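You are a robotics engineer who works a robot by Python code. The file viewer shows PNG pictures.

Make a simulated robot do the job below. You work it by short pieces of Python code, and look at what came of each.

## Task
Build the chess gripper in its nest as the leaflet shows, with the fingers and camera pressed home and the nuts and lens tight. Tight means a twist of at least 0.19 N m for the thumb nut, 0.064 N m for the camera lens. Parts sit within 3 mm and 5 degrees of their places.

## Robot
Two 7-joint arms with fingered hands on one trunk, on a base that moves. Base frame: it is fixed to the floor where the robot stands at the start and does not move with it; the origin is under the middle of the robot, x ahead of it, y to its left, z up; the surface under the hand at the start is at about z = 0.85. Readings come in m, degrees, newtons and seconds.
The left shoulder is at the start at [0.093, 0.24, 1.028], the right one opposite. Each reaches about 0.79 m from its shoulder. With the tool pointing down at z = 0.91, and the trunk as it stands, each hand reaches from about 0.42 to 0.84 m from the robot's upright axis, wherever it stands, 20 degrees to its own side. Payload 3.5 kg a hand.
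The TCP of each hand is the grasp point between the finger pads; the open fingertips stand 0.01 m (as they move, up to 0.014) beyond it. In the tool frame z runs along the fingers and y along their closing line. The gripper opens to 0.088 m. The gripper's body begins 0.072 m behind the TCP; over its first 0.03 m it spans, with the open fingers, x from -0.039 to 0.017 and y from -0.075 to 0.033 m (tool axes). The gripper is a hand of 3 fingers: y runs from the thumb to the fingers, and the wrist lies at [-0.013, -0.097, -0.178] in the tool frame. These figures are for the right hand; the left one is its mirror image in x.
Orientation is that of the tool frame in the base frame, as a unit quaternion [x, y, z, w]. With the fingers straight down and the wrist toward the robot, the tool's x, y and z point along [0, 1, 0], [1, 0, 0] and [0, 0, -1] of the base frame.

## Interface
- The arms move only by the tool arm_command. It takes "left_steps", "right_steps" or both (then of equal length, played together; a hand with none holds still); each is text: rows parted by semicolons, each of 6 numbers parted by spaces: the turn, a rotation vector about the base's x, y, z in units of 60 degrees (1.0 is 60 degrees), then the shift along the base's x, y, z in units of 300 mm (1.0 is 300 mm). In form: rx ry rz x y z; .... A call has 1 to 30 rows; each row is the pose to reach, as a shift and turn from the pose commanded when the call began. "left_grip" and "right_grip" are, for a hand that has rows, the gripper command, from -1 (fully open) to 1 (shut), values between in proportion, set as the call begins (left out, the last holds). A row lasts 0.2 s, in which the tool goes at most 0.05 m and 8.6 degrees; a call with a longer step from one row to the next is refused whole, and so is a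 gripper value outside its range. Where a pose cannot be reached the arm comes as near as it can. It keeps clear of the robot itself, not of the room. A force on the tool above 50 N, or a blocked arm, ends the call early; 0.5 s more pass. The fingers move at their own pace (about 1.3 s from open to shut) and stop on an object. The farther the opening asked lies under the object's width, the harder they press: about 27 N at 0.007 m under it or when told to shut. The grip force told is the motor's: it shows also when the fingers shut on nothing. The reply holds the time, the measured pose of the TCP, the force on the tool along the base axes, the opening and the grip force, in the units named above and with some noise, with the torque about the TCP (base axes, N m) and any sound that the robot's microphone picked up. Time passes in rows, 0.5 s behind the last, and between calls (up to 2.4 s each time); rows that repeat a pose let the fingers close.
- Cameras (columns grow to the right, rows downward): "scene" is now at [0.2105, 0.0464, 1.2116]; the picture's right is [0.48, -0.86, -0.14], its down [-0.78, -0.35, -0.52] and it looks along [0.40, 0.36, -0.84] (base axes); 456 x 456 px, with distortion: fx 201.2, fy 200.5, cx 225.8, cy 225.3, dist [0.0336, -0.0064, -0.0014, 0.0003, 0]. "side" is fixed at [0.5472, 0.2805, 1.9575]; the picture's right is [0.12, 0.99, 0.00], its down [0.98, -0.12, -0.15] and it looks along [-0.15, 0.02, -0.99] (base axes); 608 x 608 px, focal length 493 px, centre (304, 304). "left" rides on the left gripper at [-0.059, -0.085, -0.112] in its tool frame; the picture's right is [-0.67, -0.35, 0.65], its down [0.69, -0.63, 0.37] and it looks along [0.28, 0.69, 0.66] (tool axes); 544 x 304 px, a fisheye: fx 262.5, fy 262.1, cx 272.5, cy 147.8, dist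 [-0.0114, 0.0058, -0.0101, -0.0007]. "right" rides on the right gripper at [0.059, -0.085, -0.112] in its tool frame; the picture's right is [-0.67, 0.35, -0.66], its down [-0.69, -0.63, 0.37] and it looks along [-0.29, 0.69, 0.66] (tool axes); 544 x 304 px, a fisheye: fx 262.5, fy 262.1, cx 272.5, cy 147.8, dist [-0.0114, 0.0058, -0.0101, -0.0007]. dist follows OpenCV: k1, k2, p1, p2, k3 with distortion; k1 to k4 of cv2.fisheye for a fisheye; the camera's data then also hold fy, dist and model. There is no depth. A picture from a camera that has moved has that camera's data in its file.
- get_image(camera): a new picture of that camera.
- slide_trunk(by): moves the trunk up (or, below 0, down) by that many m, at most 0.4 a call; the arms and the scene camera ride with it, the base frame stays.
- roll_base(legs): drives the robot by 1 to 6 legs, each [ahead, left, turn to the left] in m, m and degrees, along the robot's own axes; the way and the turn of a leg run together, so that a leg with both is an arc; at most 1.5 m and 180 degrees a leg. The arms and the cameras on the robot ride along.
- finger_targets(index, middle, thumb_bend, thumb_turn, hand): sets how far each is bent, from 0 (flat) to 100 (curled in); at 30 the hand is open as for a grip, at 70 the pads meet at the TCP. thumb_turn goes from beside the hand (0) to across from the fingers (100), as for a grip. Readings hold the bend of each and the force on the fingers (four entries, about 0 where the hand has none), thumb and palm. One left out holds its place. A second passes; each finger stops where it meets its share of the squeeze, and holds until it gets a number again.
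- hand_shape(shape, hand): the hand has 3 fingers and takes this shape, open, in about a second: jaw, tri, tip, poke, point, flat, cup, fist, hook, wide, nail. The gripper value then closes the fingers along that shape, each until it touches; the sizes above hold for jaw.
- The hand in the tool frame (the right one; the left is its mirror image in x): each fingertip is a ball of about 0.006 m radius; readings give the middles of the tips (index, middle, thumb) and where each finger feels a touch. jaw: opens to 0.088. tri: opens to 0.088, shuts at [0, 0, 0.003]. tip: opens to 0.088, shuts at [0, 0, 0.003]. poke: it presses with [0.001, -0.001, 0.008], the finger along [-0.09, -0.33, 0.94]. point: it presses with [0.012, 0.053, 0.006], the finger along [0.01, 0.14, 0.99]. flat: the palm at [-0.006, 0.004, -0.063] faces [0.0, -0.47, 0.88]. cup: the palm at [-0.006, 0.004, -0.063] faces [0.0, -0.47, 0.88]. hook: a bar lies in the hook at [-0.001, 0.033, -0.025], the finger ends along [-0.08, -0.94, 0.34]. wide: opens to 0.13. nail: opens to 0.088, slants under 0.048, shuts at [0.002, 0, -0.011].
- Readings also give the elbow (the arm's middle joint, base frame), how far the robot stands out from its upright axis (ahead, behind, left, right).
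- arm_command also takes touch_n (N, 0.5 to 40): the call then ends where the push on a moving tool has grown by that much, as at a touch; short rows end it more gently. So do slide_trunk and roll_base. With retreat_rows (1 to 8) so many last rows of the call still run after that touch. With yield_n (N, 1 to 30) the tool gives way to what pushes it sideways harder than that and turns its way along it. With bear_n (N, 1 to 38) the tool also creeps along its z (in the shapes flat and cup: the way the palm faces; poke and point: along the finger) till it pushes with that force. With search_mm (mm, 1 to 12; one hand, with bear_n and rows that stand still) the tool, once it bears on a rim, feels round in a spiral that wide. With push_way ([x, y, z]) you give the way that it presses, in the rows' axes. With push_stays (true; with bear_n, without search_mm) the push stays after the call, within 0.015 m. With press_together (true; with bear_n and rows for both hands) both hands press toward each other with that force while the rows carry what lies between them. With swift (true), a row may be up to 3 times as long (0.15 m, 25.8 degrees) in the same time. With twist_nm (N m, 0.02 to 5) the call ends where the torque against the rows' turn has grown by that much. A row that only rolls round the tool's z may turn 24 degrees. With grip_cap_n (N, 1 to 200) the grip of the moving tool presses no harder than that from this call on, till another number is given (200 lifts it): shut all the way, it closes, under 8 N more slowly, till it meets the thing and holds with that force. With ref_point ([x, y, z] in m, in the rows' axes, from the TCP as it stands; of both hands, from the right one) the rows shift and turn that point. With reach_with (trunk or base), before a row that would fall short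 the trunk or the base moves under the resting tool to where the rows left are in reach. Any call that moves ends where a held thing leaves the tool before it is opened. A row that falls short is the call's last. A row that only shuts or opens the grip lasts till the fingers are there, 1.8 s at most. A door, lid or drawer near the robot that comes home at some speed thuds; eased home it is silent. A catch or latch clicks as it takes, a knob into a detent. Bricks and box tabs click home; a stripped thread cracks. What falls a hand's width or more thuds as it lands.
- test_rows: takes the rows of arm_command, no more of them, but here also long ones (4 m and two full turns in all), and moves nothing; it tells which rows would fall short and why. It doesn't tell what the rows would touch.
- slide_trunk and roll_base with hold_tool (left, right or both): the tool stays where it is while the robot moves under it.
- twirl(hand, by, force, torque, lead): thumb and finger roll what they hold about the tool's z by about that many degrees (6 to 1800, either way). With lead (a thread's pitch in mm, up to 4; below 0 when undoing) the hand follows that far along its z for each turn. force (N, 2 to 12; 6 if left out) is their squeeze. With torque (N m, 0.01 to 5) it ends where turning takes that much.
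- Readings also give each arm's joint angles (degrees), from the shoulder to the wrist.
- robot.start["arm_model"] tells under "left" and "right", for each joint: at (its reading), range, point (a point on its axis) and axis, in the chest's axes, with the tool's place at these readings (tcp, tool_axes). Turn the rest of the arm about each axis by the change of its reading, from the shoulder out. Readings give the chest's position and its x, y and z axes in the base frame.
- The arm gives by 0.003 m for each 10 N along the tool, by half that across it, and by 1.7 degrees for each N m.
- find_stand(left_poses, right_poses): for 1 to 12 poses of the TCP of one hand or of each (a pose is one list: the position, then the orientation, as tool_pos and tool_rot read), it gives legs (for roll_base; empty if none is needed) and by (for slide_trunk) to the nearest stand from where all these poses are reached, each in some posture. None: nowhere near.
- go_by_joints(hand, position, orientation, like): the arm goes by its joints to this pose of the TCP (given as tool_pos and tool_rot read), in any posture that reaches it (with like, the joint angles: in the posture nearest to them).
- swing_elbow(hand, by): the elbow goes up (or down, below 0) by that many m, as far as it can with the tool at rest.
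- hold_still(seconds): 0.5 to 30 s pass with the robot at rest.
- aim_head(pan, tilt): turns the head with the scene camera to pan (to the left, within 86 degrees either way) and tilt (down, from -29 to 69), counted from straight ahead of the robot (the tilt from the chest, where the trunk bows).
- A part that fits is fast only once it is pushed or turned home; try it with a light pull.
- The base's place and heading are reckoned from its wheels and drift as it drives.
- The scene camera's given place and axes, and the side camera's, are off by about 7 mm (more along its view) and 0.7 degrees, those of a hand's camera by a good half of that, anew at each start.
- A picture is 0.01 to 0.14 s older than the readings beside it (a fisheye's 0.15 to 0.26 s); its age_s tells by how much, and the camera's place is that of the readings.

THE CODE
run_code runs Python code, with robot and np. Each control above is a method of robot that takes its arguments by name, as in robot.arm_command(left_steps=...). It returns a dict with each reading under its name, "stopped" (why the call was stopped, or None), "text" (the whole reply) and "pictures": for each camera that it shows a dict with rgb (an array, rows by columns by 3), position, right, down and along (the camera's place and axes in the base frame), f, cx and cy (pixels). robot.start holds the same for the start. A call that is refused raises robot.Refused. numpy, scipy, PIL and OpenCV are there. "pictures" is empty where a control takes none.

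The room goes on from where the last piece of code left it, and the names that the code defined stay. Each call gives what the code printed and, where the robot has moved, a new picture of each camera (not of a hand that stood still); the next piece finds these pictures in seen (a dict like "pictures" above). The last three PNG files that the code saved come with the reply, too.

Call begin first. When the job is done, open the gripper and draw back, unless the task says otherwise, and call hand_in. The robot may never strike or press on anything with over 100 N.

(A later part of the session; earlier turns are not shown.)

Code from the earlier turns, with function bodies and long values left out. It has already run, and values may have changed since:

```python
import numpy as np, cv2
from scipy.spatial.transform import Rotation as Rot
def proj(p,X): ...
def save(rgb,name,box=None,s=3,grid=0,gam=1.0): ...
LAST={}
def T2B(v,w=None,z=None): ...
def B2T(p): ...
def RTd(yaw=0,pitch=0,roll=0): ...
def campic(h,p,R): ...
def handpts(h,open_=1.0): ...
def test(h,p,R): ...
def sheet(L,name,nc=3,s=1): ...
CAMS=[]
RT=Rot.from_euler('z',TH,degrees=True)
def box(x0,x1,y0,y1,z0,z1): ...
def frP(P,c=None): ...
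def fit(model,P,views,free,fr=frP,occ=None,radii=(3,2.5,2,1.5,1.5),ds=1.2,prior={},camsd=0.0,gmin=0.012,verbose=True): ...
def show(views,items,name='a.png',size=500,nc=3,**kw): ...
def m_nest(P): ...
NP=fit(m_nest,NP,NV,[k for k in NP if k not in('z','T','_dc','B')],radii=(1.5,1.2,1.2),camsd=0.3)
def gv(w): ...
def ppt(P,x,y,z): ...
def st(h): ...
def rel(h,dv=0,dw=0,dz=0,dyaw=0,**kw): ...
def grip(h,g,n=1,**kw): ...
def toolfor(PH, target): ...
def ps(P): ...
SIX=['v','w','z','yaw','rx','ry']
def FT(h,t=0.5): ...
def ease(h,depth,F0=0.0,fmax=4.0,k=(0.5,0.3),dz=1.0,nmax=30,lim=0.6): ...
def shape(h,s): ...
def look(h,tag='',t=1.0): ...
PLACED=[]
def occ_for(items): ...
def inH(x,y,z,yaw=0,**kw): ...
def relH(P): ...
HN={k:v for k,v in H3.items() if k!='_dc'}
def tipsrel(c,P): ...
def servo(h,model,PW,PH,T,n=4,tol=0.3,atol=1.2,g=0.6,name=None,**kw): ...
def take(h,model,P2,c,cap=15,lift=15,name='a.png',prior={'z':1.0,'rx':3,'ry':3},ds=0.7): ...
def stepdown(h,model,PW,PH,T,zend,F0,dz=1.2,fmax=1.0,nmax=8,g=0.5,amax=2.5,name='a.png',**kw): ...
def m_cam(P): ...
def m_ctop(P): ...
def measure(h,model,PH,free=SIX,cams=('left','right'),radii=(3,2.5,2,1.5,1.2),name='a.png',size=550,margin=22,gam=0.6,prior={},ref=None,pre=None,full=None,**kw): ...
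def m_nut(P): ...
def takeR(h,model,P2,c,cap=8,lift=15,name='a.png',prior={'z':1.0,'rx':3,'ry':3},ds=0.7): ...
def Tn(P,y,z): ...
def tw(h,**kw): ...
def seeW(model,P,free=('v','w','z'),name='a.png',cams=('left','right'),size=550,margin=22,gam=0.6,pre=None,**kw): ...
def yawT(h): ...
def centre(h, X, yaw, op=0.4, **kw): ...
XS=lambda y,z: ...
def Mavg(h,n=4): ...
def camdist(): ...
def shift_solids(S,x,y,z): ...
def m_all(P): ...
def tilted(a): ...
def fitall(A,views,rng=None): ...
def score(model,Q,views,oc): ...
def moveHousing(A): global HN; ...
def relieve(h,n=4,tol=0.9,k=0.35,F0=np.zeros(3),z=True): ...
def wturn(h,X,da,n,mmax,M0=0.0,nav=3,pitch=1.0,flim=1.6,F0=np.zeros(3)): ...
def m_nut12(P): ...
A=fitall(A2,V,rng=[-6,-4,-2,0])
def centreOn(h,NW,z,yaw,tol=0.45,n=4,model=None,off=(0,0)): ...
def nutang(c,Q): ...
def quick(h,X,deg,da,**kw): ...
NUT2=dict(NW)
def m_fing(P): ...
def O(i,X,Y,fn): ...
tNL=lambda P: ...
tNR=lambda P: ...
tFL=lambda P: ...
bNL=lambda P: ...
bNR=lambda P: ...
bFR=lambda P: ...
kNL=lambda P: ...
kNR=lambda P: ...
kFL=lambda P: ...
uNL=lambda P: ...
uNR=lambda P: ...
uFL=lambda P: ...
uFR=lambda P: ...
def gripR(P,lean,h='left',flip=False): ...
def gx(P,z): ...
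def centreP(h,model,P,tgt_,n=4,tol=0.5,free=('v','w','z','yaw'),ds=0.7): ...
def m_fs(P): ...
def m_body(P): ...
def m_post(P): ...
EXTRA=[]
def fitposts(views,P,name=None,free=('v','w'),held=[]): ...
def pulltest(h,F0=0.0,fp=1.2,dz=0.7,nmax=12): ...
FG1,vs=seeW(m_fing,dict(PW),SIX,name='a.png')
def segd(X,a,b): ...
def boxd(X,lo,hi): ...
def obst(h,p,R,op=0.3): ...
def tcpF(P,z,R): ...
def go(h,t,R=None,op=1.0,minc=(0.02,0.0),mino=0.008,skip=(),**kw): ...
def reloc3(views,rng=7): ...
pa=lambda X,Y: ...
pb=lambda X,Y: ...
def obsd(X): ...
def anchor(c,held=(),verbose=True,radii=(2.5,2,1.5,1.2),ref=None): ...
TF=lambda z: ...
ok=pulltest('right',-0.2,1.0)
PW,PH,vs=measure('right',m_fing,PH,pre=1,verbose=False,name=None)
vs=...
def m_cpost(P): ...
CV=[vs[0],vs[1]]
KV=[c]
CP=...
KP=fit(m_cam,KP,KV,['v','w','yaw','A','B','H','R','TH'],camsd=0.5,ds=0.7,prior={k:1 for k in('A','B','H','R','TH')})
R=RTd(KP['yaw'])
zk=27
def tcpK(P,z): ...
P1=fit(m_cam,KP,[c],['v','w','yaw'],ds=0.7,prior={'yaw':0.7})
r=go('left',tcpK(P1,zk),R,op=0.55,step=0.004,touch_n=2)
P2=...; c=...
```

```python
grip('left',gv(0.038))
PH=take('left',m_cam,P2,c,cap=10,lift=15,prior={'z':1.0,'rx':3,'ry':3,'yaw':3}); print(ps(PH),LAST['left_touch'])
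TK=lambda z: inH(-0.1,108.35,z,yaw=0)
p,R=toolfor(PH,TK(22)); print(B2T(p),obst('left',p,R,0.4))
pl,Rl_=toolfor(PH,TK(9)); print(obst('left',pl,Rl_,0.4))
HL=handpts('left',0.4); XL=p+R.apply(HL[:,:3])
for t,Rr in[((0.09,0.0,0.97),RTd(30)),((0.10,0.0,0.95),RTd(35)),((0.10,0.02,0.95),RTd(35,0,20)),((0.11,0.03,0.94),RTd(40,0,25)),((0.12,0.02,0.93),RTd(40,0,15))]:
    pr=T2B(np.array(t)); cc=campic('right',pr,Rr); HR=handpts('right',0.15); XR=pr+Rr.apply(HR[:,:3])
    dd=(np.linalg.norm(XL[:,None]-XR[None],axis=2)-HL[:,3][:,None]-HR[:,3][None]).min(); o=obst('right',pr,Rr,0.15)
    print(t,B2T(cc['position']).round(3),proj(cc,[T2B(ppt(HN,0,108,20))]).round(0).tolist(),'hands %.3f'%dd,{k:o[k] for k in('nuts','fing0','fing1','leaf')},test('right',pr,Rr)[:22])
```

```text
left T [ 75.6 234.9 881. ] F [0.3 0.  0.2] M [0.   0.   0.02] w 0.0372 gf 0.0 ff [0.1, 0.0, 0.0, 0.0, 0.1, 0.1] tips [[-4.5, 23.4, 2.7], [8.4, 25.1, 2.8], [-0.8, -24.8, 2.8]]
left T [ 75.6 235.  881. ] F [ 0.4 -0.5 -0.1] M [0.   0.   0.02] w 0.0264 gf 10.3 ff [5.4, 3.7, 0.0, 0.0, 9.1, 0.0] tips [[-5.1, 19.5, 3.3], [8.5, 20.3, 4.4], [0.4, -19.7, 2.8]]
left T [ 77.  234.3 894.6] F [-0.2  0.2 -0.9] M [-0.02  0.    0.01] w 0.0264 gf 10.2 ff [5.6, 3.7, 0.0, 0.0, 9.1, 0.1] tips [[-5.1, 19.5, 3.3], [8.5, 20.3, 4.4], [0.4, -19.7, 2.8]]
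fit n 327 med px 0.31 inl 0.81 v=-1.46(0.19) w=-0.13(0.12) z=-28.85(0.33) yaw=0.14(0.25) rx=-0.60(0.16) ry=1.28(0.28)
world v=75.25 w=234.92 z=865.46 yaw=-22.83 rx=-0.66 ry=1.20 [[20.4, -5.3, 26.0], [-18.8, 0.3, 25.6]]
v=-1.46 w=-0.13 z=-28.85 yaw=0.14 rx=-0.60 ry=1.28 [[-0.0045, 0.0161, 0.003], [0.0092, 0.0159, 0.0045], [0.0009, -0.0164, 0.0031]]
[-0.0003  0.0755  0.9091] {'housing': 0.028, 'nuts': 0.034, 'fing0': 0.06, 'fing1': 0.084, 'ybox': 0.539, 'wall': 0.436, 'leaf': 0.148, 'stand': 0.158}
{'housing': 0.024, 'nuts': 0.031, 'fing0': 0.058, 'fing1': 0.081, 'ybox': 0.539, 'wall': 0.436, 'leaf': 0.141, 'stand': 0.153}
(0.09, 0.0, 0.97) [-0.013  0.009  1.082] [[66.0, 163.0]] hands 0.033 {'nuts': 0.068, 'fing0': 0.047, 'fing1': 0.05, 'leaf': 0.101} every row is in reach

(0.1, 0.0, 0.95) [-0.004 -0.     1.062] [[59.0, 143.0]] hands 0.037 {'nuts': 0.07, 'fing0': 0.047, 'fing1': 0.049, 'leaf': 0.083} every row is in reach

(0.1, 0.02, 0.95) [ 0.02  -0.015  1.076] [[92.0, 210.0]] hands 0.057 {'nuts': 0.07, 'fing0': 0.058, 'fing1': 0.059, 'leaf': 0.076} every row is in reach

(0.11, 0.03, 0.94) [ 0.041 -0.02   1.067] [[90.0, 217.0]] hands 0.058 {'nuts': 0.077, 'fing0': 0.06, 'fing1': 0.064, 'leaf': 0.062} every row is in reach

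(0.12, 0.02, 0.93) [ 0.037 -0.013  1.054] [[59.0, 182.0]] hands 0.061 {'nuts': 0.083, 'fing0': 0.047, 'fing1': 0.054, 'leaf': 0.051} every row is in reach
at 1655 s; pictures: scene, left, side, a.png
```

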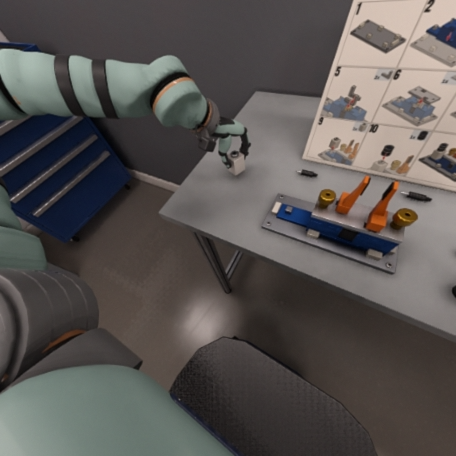

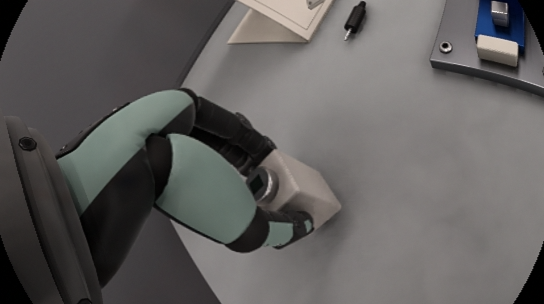

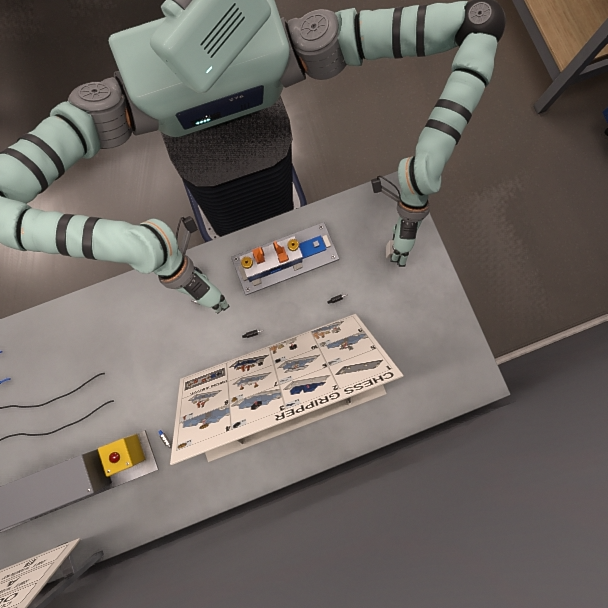

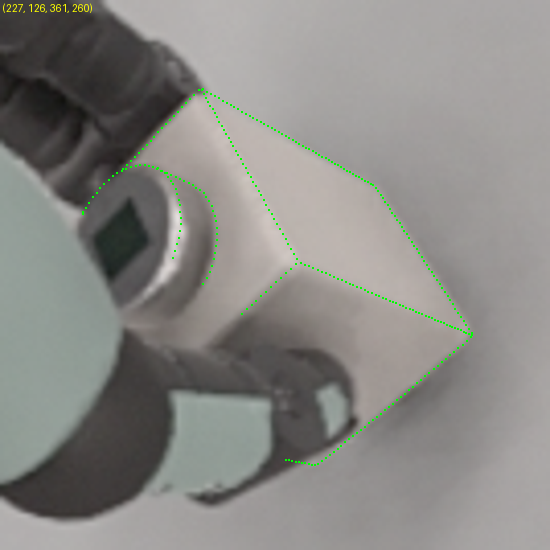

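```python
rel('left',dz=35,step=0.012)
p,R=toolfor(PH,TK(40))
go('left',B2T(p)+[0,0.06,0.005],R,op=0.4,step=0.015)
go('left',B2T(p),R,op=0.4,step=0.01)
grip('right',gv(0.012))
go('right',np.array([0.12,-0.09,1.0]),RTd(35,0,20),op=0.15,step=0.02)
go('right',np.array([0.11,0.03,0.955]),RTd(40,0,25),op=0.15,step=0.015)
PW,PH,vs=measure('left',m_cam,PH,pre=2,name=None); print(camdist())
oc=occ_for([(m_body,HN),(m_cam,PW)]+EXTRA)
show(vs,[(m_cam,PW,frP,occ_for([(m_body,HN)]+EXTRA)),(m_body,HN,frP,occ_for(EXTRA+[(m_cam,PW)]))],'a.png',size=800,margin=45,gam=0.7)
```

```text
right T [  59.1 -168.5 1000.1] F [ 0.1 -0.1 -0.1] M [-0.03  0.02 -0.01] w 0.0123 gf 0.3 ff [0.0, 0.0, 0.0, 0.0, 0.0, 0.1] tips [[-0.1, 11.7, 3.1], [-7.0, -4.6, -39.5], [-0.1, -13.4, 2.2]]
anchor left [-0.8 -0.9  0.1]; anchor right [-1.8 -0.   0.6]; fit n 646 med px 0.31 inl 0.70 v=0.51(0.11) w=78.09(0.09) z=898.38(0.09) yaw=0.55(0.21) rx=1.02(0.13) ry=-1.16(0.17)
 in housing: x=1.49 y=110.73 z=40.11 yaw=0.47 rx=1.02 ry=-1.16
 in hand: v=-0.34 w=0.24 z=-29.14 yaw=0.83 rx=0.41 ry=0.04
0.13995778821718555
at 1668 s; pictures: scene, right, left, side, a.png
```

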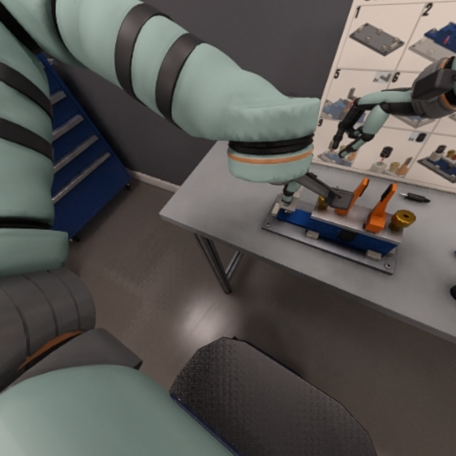

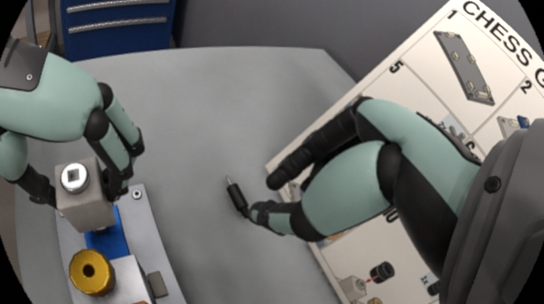

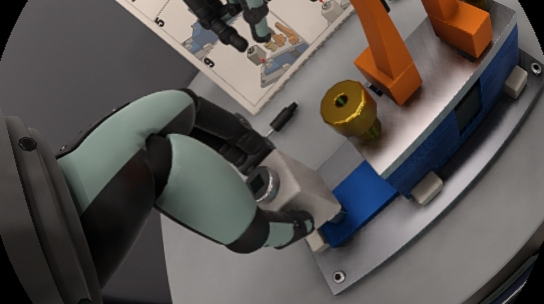

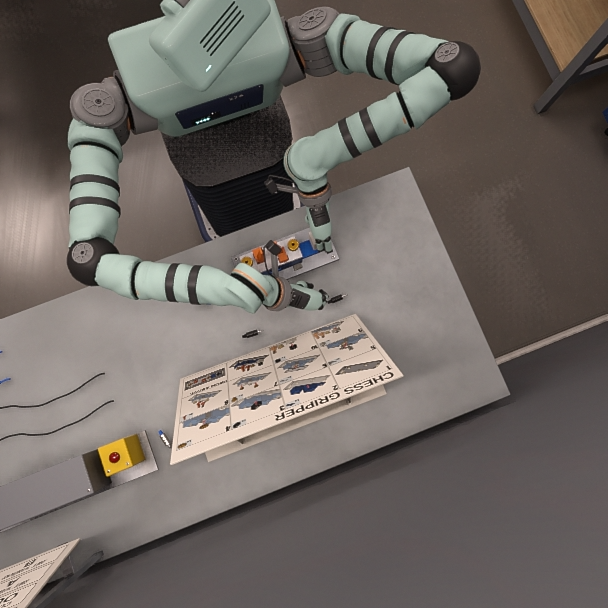

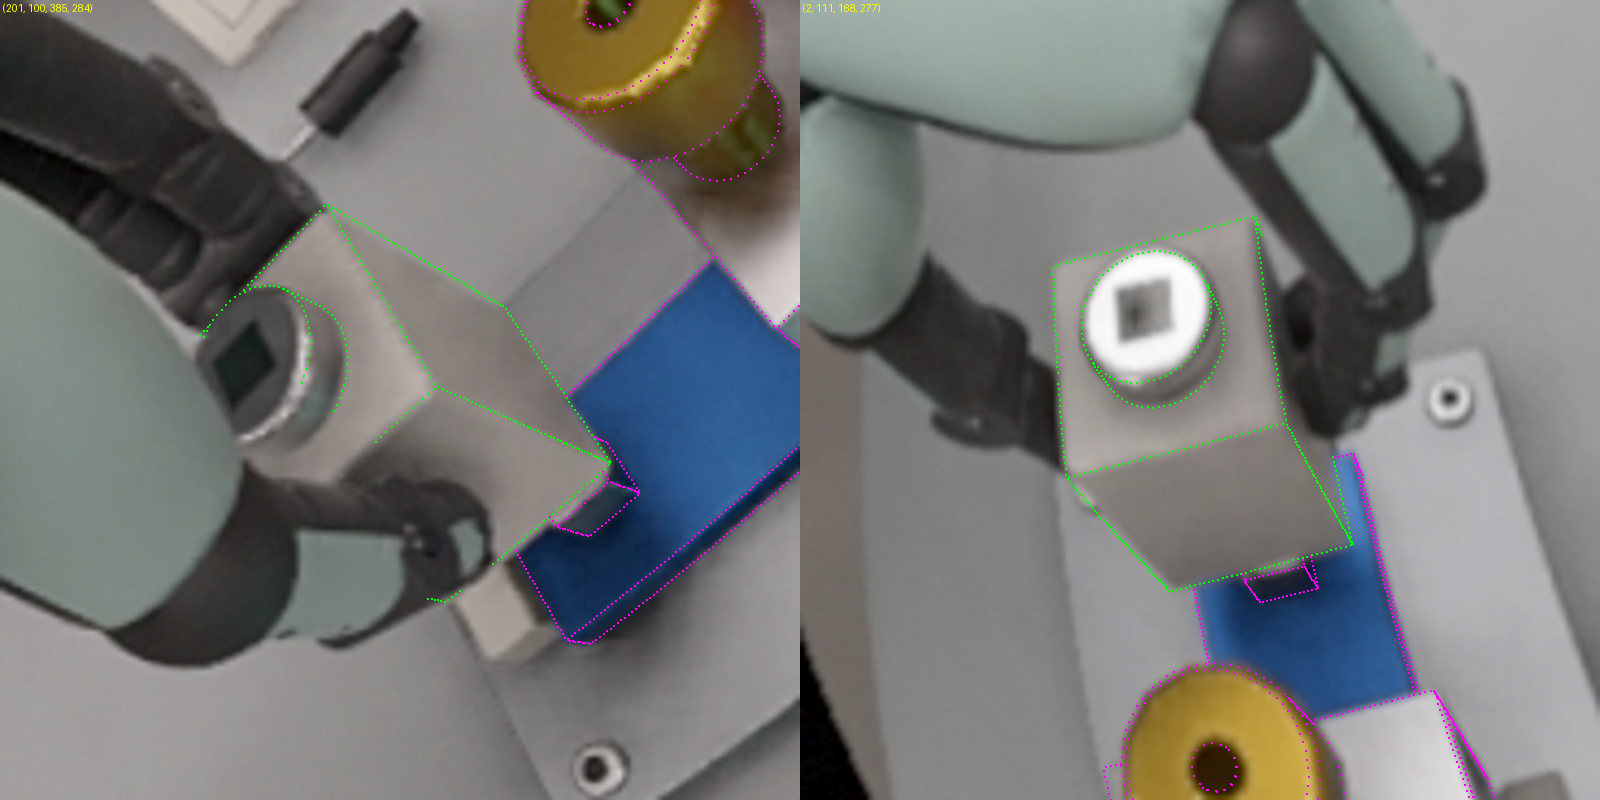

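```python
PW,PH,vs=servo('left',m_cam,PW,PH,TK(22.8),n=5,tol=0.3,atol=0.9,name='b.png')
F0=FT('left')[0]; print(F0)
PW,PH,vs=stepdown('left',m_cam,PW,PH,TK(9),HN['z']+15.5,-0.7,dz=1.5,fmax=1.0,nmax=7,amax=3)
st('left')
```

```text
anchor left [-0.5 -0.3 -0.3]; anchor right [-1.8 -0.9  0.2];  in housing: x=0.40 y=109.41 z=23.15 yaw=1.07 rx=-0.05 ry=-0.62
 in hand: v=0.08 w=0.81 z=-29.02 yaw=1.84 rx=0.30 ry=-0.57
anchor left [-0.6 -0.4  0.5]; anchor right [-1.8 -0.9  0.2];  in housing: x=-0.04 y=108.60 z=22.67 yaw=0.52 rx=0.02 ry=-0.51
 in hand: v=0.14 w=0.81 z=-29.17 yaw=1.87 rx=0.33 ry=-0.62
[ 0.0723 -0.0805 -0.8   ]
anchor left [-0.6 -0.6 -0.2]; anchor right [-1.7 -1.   0.3];  in housing: x=0.47 y=108.73 z=21.66 yaw=0.76 rx=0.12 ry=-1.04
 in hand: v=0.24 w=1.39 z=-29.00 yaw=2.09 rx=0.43 ry=-1.16
   F [-0.  -0.  -0.5]
anchor left [-1.3 -1.   0.4]; anchor right [-1.8 -0.9  0.3];  in housing: x=0.11 y=108.46 z=19.46 yaw=-1.17 rx=-0.80 ry=-0.93
 in hand: v=0.11 w=1.20 z=-29.15 yaw=0.19 rx=-0.49 ry=-0.97
   F [ 0.9 -0.1 -0.4]
anchor left [-0.5 -0.2 -0.4]; anchor right [-1.8 -0.9  0.4];  in housing: x=0.18 y=108.56 z=18.65 yaw=-0.49 rx=-1.21 ry=-1.17
 in hand: v=0.53 w=0.72 z=-29.38 yaw=0.85 rx=-0.86 ry=-1.18
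   F [ 0.6 -0.1 -0.4]
anchor left [-1.  -1.4 -0.4]; anchor right [-1.8 -0.9  0.3];  in housing: x=0.14 y=108.50 z=16.95 yaw=-0.18 rx=-0.77 ry=-0.90
 in hand: v=0.09 w=0.87 z=-29.19 yaw=1.17 rx=-0.41 ry=-1.00
   F [-0.1 -0.3 -0.6]
anchor left [-1.8 -0.3  0.4]; anchor right [-1.8 -0.8 -0. ];  in housing: x=0.31 y=108.25 z=15.17 yaw=-0.44 rx=-0.91 ry=-0.73
 in hand: v=0.04 w=0.84 z=-29.27 yaw=0.91 rx=-0.57 ry=-0.79
   F [ 0.1  0.  -0.9]
left T [ -2.9  74.9 903.7] F [ 0.1  0.  -0.9] M [-0.03  0.02 -0.01] w 0.0266 gf 10.1 ff [6.0, 3.6, 0.1, 0.1, 9.6, 0.0] tips [[-5.0, 19.1, 3.3], [9.1, 19.6, 3.7], [0.8, -20.8, 2.7]]
at 1679 s; pictures: scene, left, side, b.png, a.png
```

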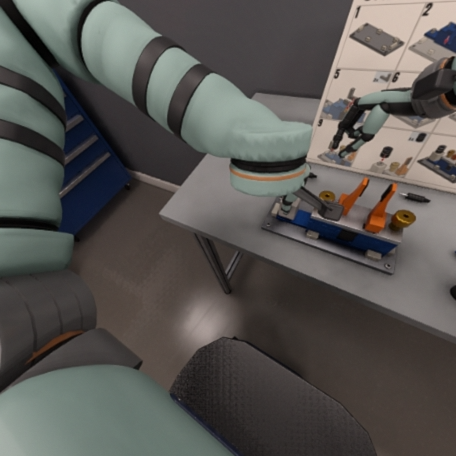

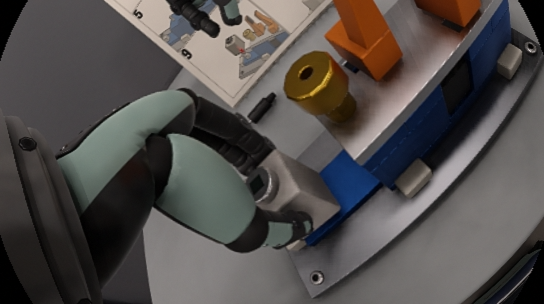

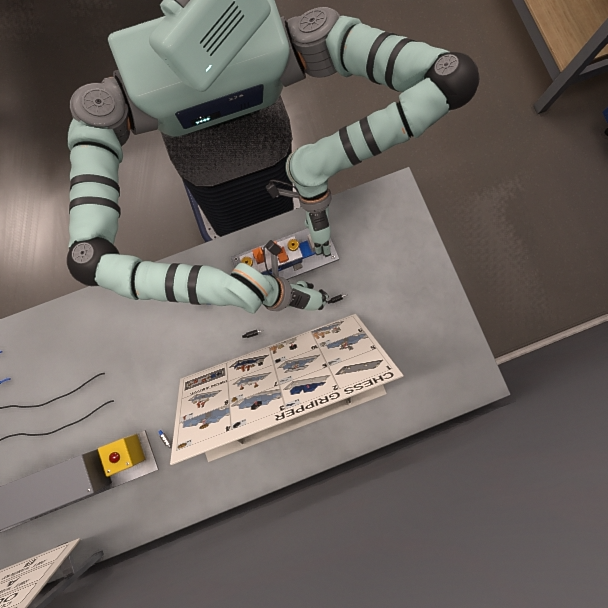

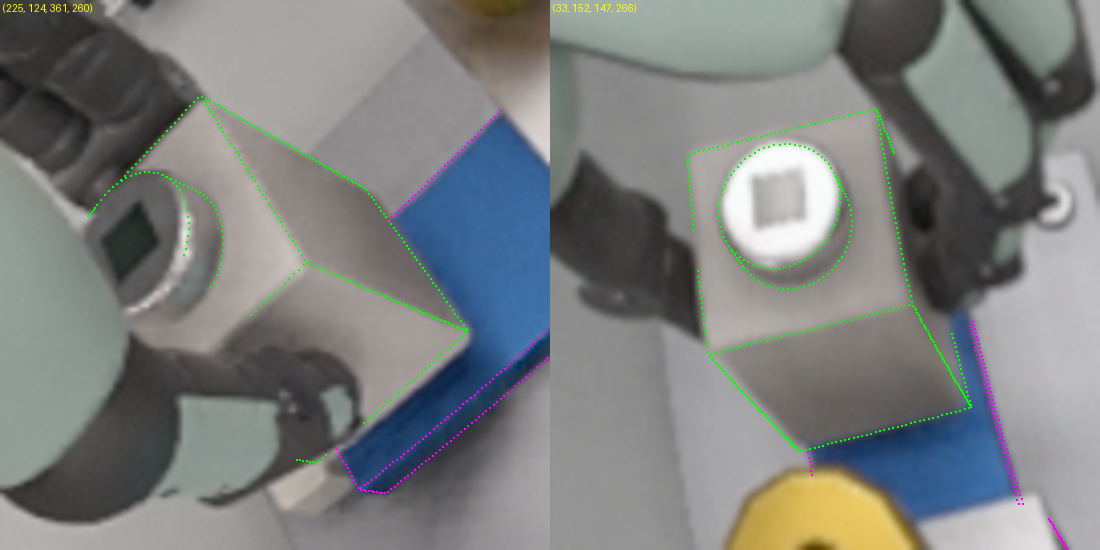

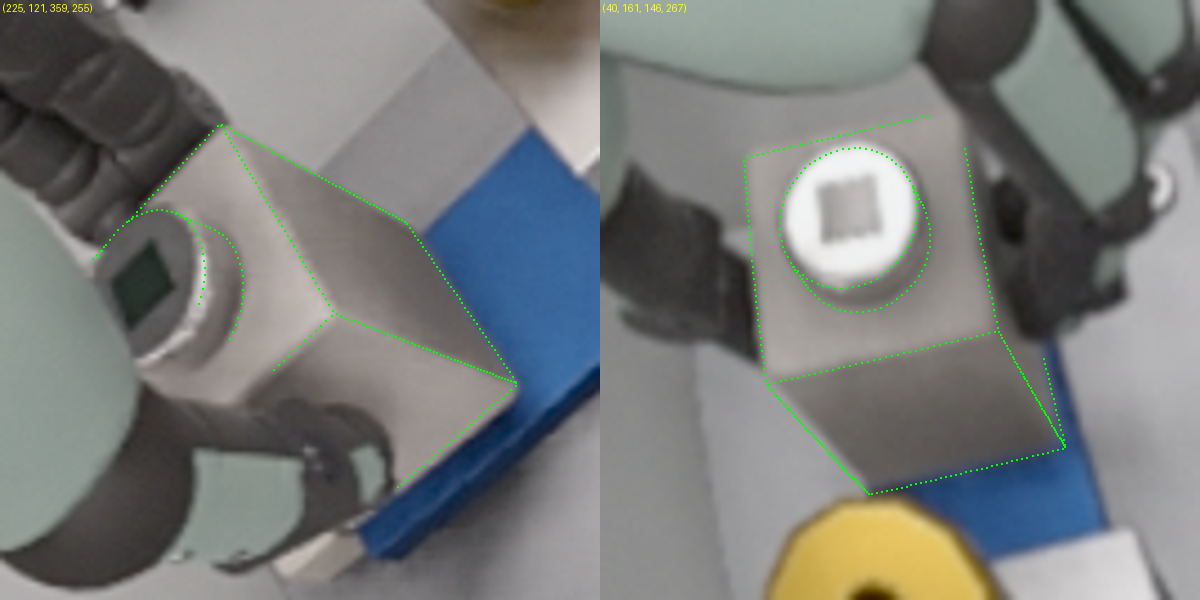

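```python
F=ease('left',12,F0=-0.7,fmax=7.0,dz=1.0,nmax=16,k=(0.3,0.3))
PW,PH,vs=measure('left',m_cam,PH,pre=1,verbose=False); st('left')
```

```text
0 [ -2.2  74.1 901.3] F [ 0.2  0.2 -1. ] M [ 0.02 -0.    0.01]
1 [ -2.2  75.1 901.3] F [ 0.5  0.3 -0.6] M [-0.02 -0.   -0.03]
2 [ -2.   74.5 899.7] F [ 0.1 -0.3 -0.6] M [-0.   -0.01 -0.03]
3 [ -1.5  74.1 898.6] F [ 0.4  0.6 -0.8] M [-0.01 -0.02  0.  ]
4 [ -2.8  74.1 898.5] F [ 1.2 -0.1  0. ] M [-0.01 -0.02  0.04]
5 [ -1.   74.2 897.9] F [ 0.5 -0.3  2.5] M [ 0.02 -0.06  0.01]
   | heard: snap
6 [ -0.8  74.  897.9] F [0.2 0.6 4.5] M [ 0.02 -0.04 -0.03]
7 [ -0.9  74.2 897.6] F [ 1.3 -0.3  6.2] M [-0.   -0.04 -0.01]
left T [-0.0016  0.0747  0.897 ] err mm [-0.6  1.7  4. ] ang 0.4 F [-0.3 -1.5  7.7] w 0.0277 stop: None
8 [ -1.4  74.6 896.9] F [-1.2 -0.3  8.4] M [-0.01 -0.03 -0.01]
anchor left [-1.6 -0.4  0.1]; anchor right [-1.9 -1.6  0.5];  in housing: x=-0.21 y=108.22 z=9.47 yaw=0.44 rx=-0.25 ry=0.04
 in hand: v=-1.05 w=0.82 z=-29.03 yaw=1.80 rx=0.03 ry=0.03
left T [ -1.4  74.6 896.9] F [-1.5  0.2  8.5] M [-0.02 -0.    0.03] w 0.0278 gf 10.0 ff [6.0, 3.6, 0.0, 0.1, 11.1, 0.1] tips [[-5.0, 19.1, 3.3], [8.4, 18.1, 2.1], [0.4, -20.7, 1.6]]
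at 1689 s; pictures: scene, left, side, a.png
```

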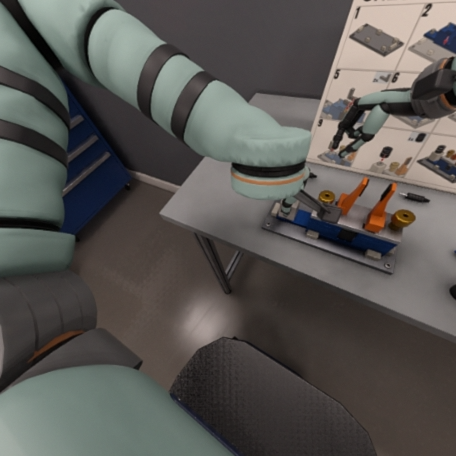

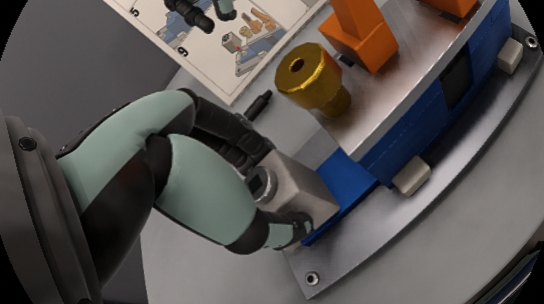

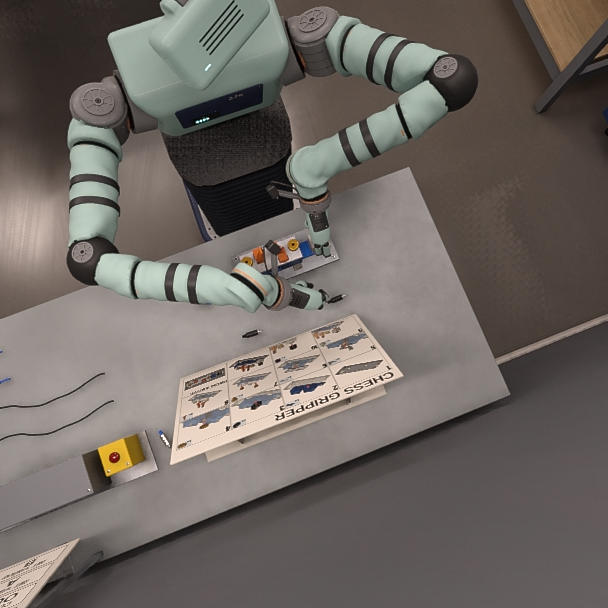

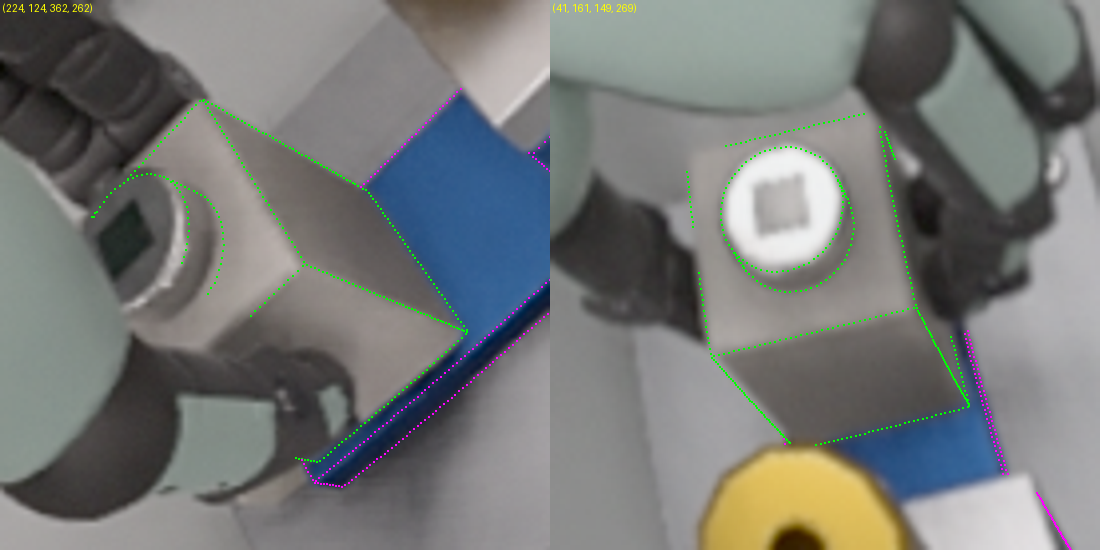

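```python
ok=pulltest('left',-0.7,0.8,dz=0.5,nmax=14); print(ok)
PW,PH,vs=measure('left',m_cam,PH,pre=1,verbose=False,name=None)
if ok and PW['z']-HN['z']<11:
    rel('left',dz=-1.2); print(FT('left'))
    grip('left',gv(0.05))
    rel('left',dz=50,dw=8,step=0.008)
    go('left',np.array([0.0,0.15,0.96]),RTd(-5),op=0.55,step=0.012)
    KN,vs=seeW(m_cam,dict(PW),SIX,name='a.png')
    PLACED.append((m_cam,KN)); EXTRA.append((m_cam,KN))
```

```text
0 [ -1.4  74.6 896.9] [-1.3 -0.2  7.8]
1 [ -1.5  74.6 897. ] [ 0.2 -0.3  7. ]
2 [ -1.5  74.5 897.3] [0.2 0.1 4. ]
3 [ -1.6  74.2 897.3] [ 0.6 -0.5  2. ]
4 [ -1.5  74.4 897.8] [-0.4 -0.3 -1.1]
5 [ -1.5  74.4 897.8] [-0.7 -0.2 -1.3]
6 [ -1.1  74.8 899.6] [-0.6 -0.2 -3.7]
True
anchor left [-0.8 -0.3  1. ]; anchor right [-1.5  0.2  0.5];  in housing: x=-0.79 y=108.05 z=10.19 yaw=0.21 rx=-0.15 ry=0.97
 in hand: v=-1.48 w=0.55 z=-29.95 yaw=1.59 rx=0.23 ry=0.84
(array([ 1.1877, -0.5214, -2.55  ]), array([ 0.0003,  0.0412, -0.01  ]))
left T [ -1.4  75.1 899.5] F [-0.   0.2  0.3] M [-0.02  0.   -0.01] w 0.0479 gf 0.1 ff [0.0, 0.1, 0.0, 0.0, 0.0, 0.0] tips [[-5.0, 30.9, 2.7], [9.6, 30.3, 3.2], [-0.3, -32.1, 3.1]]
anchor left [-1.   0.1  0.3]; anchor right [-0.8 -1.  -0.3]; fit n 899 med px 0.33 inl 0.75 v=-1.70(0.11) w=75.87(0.07) z=869.54(0.09) yaw=-0.80(0.20) rx=-0.05(0.12) ry=0.04(0.16)
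 in housing: x=-0.72 y=108.52 z=11.27 yaw=-0.88 rx=-0.05 ry=0.04
at 1703 s; pictures: scene, left, side, a.png
```

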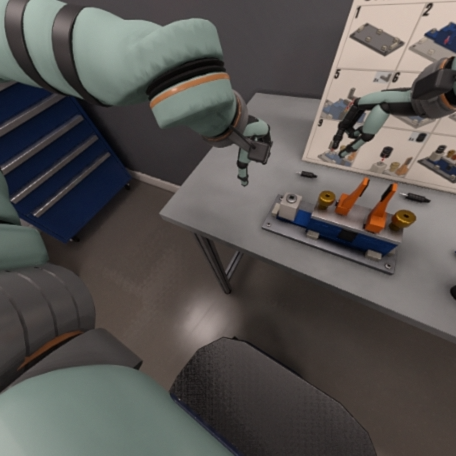

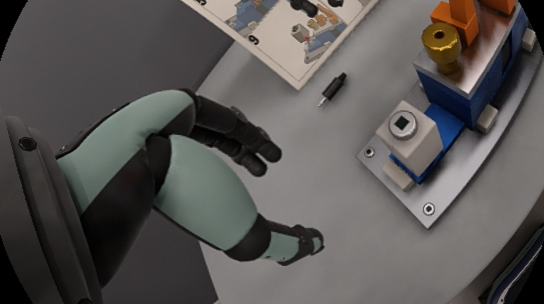

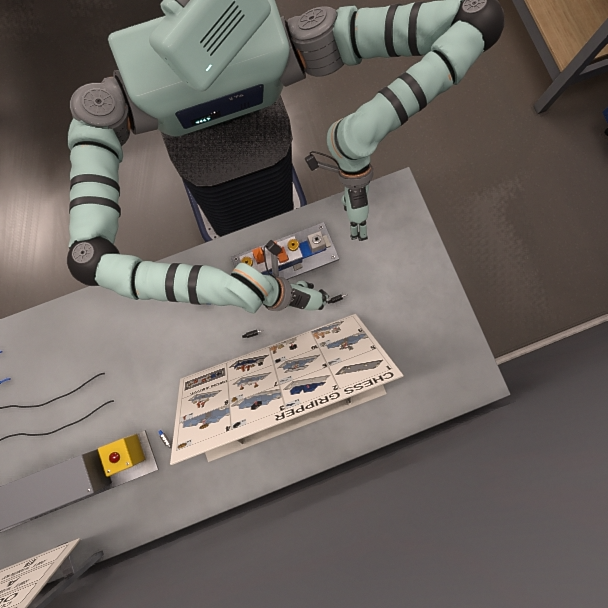

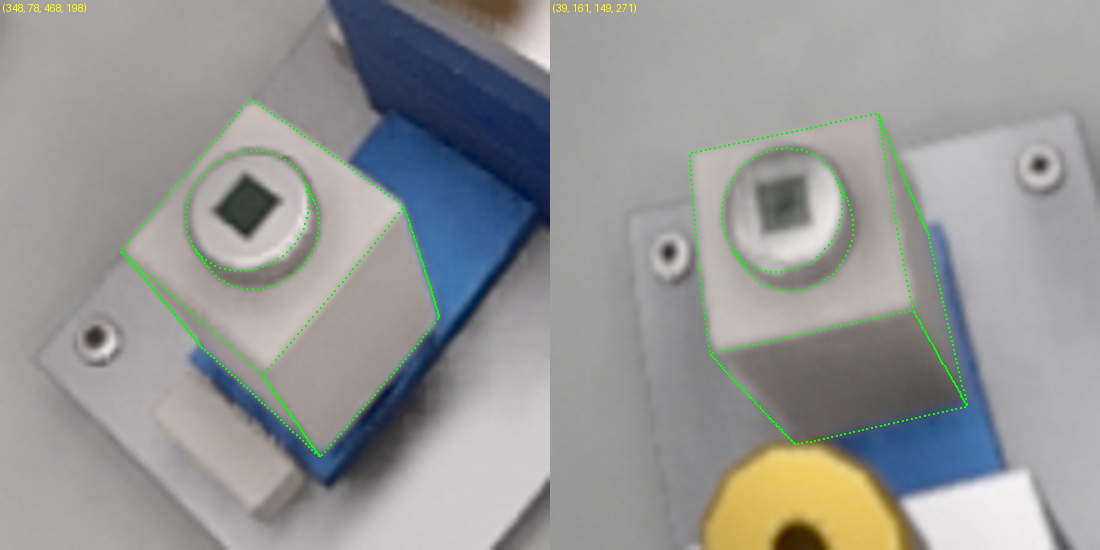

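```python
V=[look('left'),look('right',t=0)]
go('left',np.array([-0.03,0.13,0.93]),RTd(0,25,0),op=0.55,step=0.012); V.append(look('left'))
go('left',np.array([0.03,0.16,0.925]),RTd(5,0,-25),op=0.55,step=0.012); V.append(look('left'))
oc=occ_for([(m_body,HN)]+EXTRA)
Va=[]
for c in V:
    P=fit(m_nest,NP,[c],['v','w','z'],occ=oc,radii=(3,2,1.5,1.2),verbose=False,prior={'v':1,'w':1,'z':1}); d=np.array([P[k]-NP[k] for k in'vwz']); print(d.round(1))
    s=RT.apply(d*1e-3); Va.append(dict(c,position=c['position']-s,tp=c['tp']-s))
A=fit(m_body,HN,Va,SIX,occ=occ_for([(m_nest,NP)]+EXTRA),radii=(2.5,2,1.5,1.2),camsd=0.2); A.pop('_dc')
K2=fit(m_cam,KN,Va,SIX,occ=occ_for([(m_body,HN)]),radii=(2.5,2,1.5,1.2),ds=0.7,camsd=0.2); K2.pop('_dc'); print(relH(K2), 'platform top at the post',ppt(A,0,108,8.5))
show(Va[2:],[(m_cam,K2),(m_body,A,frP,occ_for([(m_nest,NP)]+EXTRA))],'a.png',size=700,margin=22,gam=0.6,side=True)
```

```text
Traceback (most recent call last):
  File "code190", line 2, in <module>
    go('left',np.array([-0.03,0.13,0.93]),RTd(0,25,0),op=0.55,step=0.012); V.append(look('left'))
    ~~^^^^^^^^^^^^^^^^^^^^^^^^^^^^^^^^^^^^^^^^^^^^^^^^^^^^^^^^^^^^^^^^^^^
  File "code167", line 8, in go
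    return _go0(h,t,R,op=op,minc=minc,**kw)
  File "code22", line 39, in go
    if 'every row' not in tx: raise RuntimeError(tx)
                              ^^^^^^^^^^^^^^^^^^^^^^
RuntimeError: left hand would fall short: row 1, 2, 3 (row 1: joint 4 at its end (1 is at the shoulder); short by 0.005 m and 3.0 degrees; the last pose is in reach with the trunk moved by 0.1 m; with reach_with the robot looks for a place from which the rows are in reach)
left fingertips at the last pose, as now bent (base frame): [[0.241, 0.395, 0.94], [0.239, 0.408, 0.941], [0.186, 0.385, 0.914]]
at 1704 s; pictures: scene, side
```

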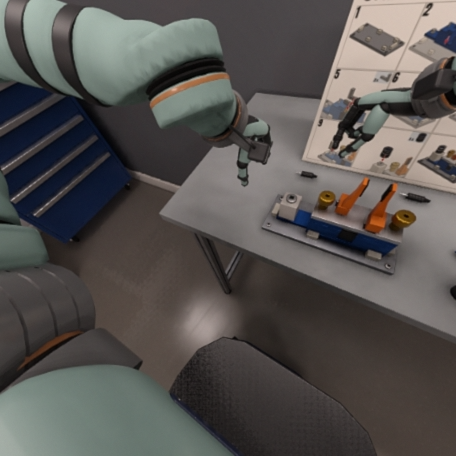

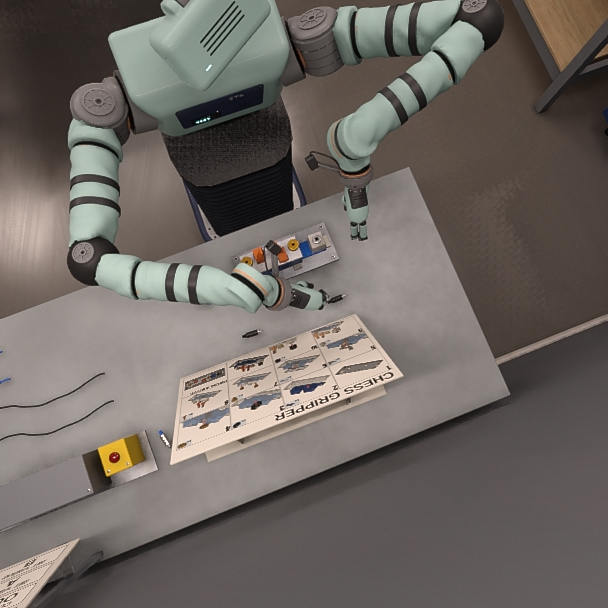

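```python
go('left',np.array([0.0,0.155,0.885]),RTd(-5),op=0.55,step=0.012); V.append(look('left'))
go('left',np.array([0.04,0.18,0.885]),RTd(-10,0,-20),op=0.55,step=0.012); V.append(look('left'))
oc=occ_for([(m_body,HN)]+EXTRA)
Va=[]
for c in V:
    P=fit(m_nest,NP,[c],['v','w','z'],occ=oc,radii=(3,2,1.5,1.2),verbose=False,prior={'v':1,'w':1,'z':1}); d=np.array([P[k]-NP[k] for k in'vwz']); print(d.round(1))
    s=RT.apply(d*1e-3); Va.append(dict(c,position=c['position']-s,tp=c['tp']-s))
A=fit(m_body,HN,Va,SIX,occ=occ_for([(m_nest,NP)]+EXTRA),radii=(2.5,2,1.5,1.2),camsd=0.2); A.pop('_dc')
K2=fit(m_cam,KN,Va,SIX,occ=occ_for([(m_body,HN)]),radii=(2.5,2,1.5,1.2),ds=0.7,camsd=0.2); K2.pop('_dc'); print(relH(K2), 'platform top at the post',ppt(A,0,108,8.5))
show(Va[2:],[(m_cam,K2),(m_body,A,frP,occ_for([(m_nest,NP)]+EXTRA))],'a.png',size=700,margin=22,gam=0.6,side=True)
```

```text
[-1.3 -0.2  1.1]
[-1.6  1.4 -2.7]
[ 1.4 -1.  -2.7]
[-1.8 -0.4  0.2]
fit n 1720 med px 0.25 inl 0.79 v=-0.47(0.14) w=-32.51(0.14) z=857.36(0.19) yaw=0.31(0.06) rx=0.20(0.10) ry=0.05(0.07)
 cam shifts [[-0.1, -0.4, 0.2], [0.1, 0.3, 0.0], [0.3, -0.1, 0.2], [-0.3, 0.3, -0.3]]
fit n 1942 med px 0.31 inl 0.74 v=-1.31(0.12) w=76.12(0.12) z=868.79(0.15) yaw=-0.19(0.11) rx=1.16(0.08) ry=0.11(0.09)
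 cam shifts [[0.2, -0.3, 0.3], [-0.2, -0.0, -0.0], [0.1, 0.4, -0.3], [-0.1, -0.0, 0.1]]
x=-0.33 y=108.76 z=10.51 yaw=-0.27 rx=1.16 ry=0.11 platform top at the post [-0.001   0.0755  0.8662]
at 1709 s; pictures: scene, left, side, a.png
```

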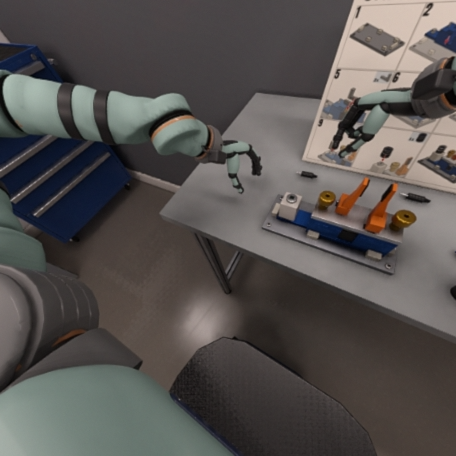

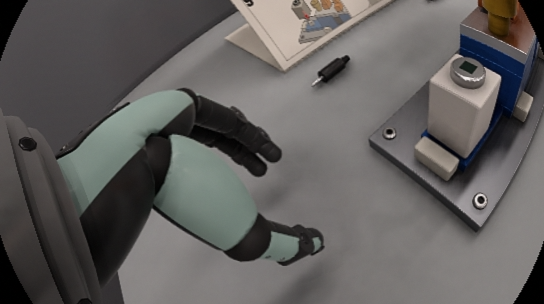

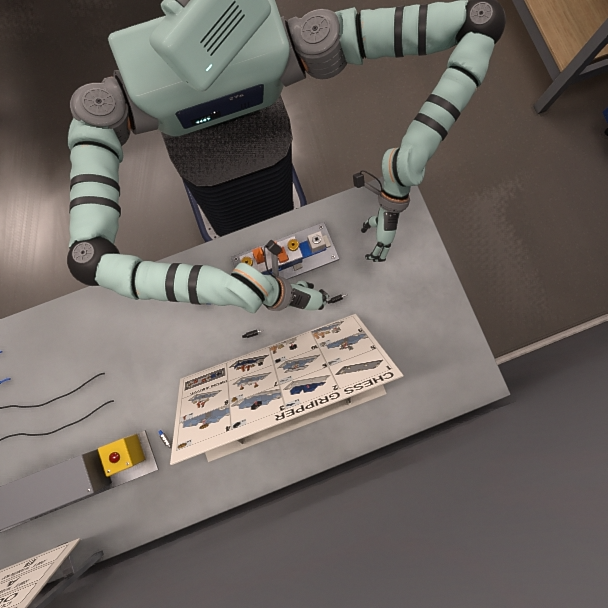

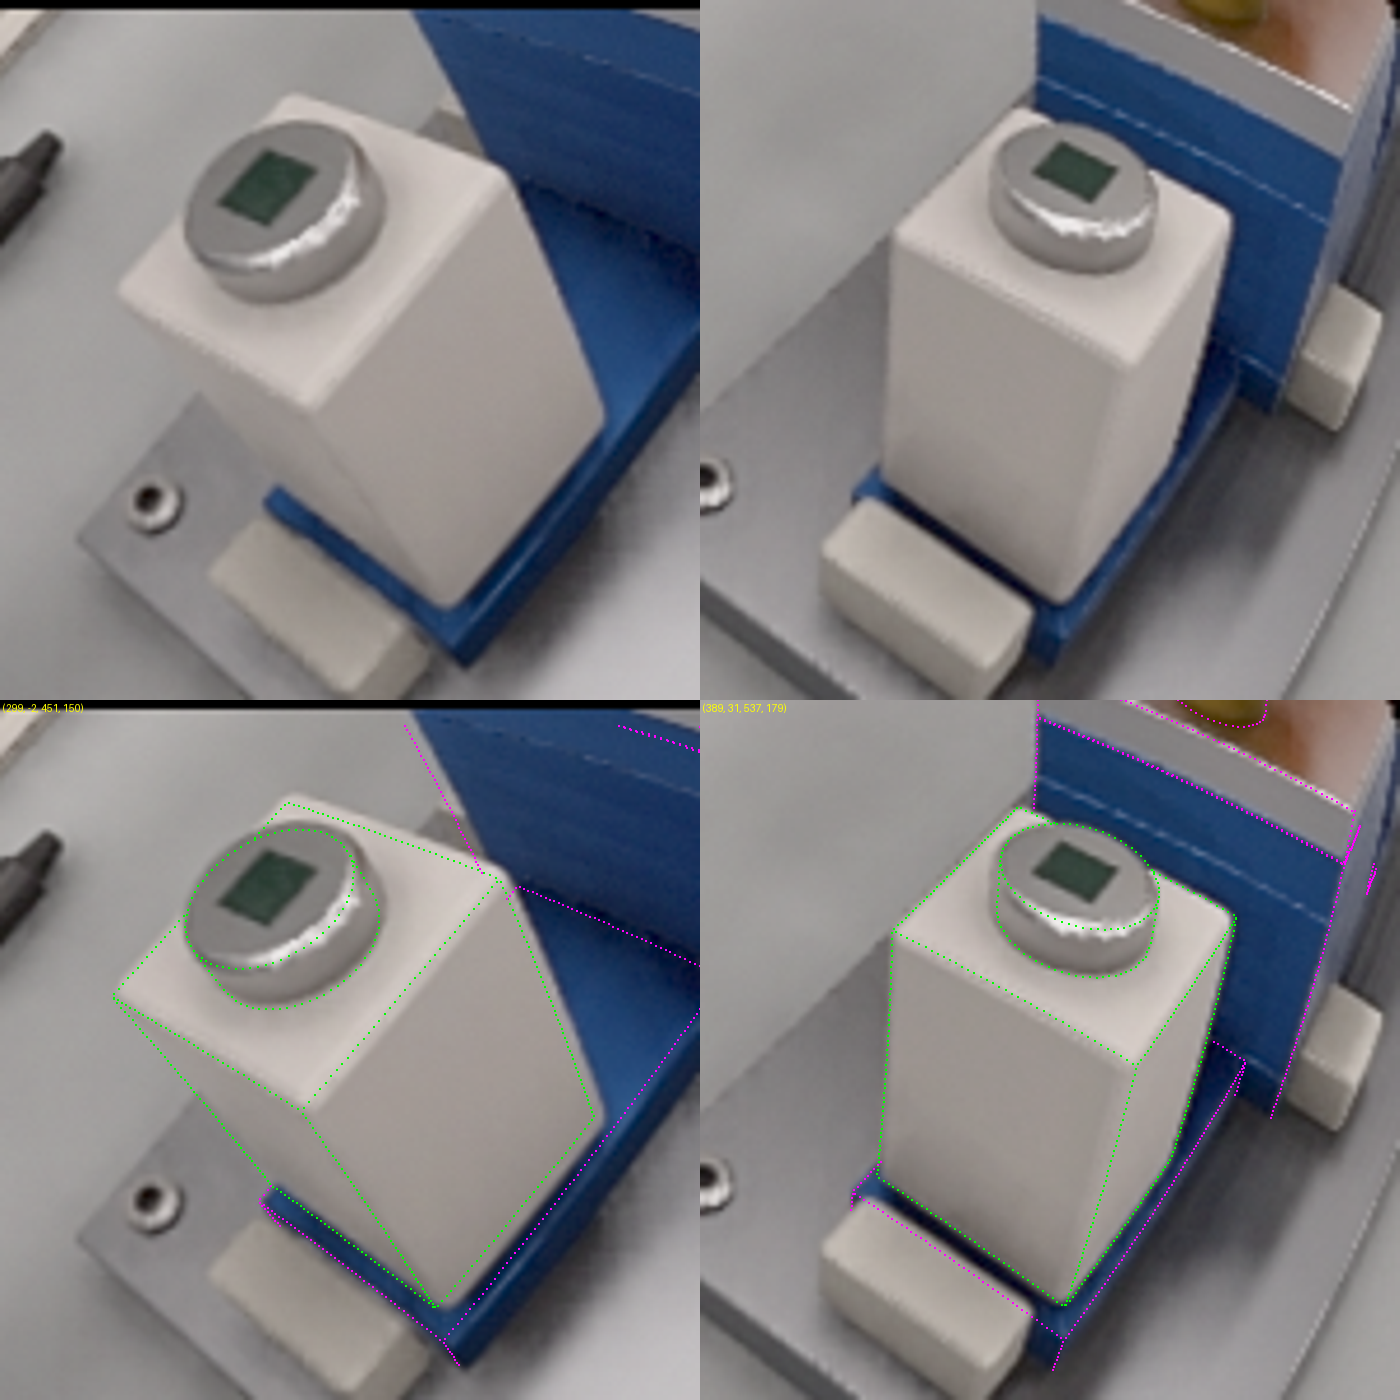

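```python
RV=[c for c in CAMS if c['cam']=='right'][-5:]
ims=[]
for c in RV:
    ca=anchor(c,[(m_cam,KN)],verbose=False)
    K=dict(KP,**inH(-0.2,108.3,10)); Q=fit(m_cam,K,[ca],['z','v'],occ=occ_for([(m_body,HN)]),radii=(2,1.5,1.2),ds=0.5,verbose=False); print(relH(Q),B2T(ca['position']).round(4))
    ims.append(np.asarray(save(c['rgb'],'b.png',box=(50,165,140,275),s=5,gam=0.7,grid=10)))
sheet(ims[1:],'a.png',4)
# raw pixel shifts of block top and of the nut between pressed and now
def shift(a,b,bx):
    g=lambda c:cv2.cvtColor(np.asarray(c['rgb'],np.float32),cv2.COLOR_RGB2GRAY)[bx[1]:bx[3],bx[0]:bx[2]]
    W=np.eye(2,3,dtype=np.float32); cv2.findTransformECC(g(a),g(b),W,cv2.MOTION_TRANSLATION,(3,100,1e-6),None,1); return W[:,2].round(2)
for c in RV: print('block edge',shift(RV[1],c,(68,218,112,246)),'nut',shift(RV[1],c,(68,250,115,296)),'cover corner',shift(RV[1],c,(118,252,145,285)))
```

```text
x=-0.08 y=108.30 z=10.04 yaw=0.00 rx=0.00 ry=0.00 [ 0.036  -0.0177  1.0813]
x=-0.25 y=108.30 z=9.26 yaw=0.00 rx=0.00 ry=0.00 [ 0.0353 -0.0184  1.0802]
x=-0.21 y=108.30 z=9.52 yaw=0.00 rx=0.00 ry=0.00 [ 0.0362 -0.0185  1.0805]
x=-0.25 y=108.30 z=12.00 yaw=0.00 rx=0.00 ry=0.00 [ 0.0357 -0.0172  1.0808]
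x=0.08 y=108.30 z=12.31 yaw=0.00 rx=0.00 ry=0.00 [ 0.036  -0.0174  1.0814]
block edge [-2.89 -2.31] nut [-0.98  0.51] cover corner [-0.74  0.38]
block edge [ 0. -0.] nut [-0.  0.] cover corner [-0. -0.]
block edge [-0.86  0.23] nut [-1.08  0.58] cover corner [-0.86  0.38]
block edge [-1.17  0.86] nut [-0.69  1.06] cover corner [-0.6   0.62]
block edge [-1.28  0.82] nut [-0.82  0.94] cover corner [-0.72  0.56]
at 1709 s; pictures: b.png, a.png
```

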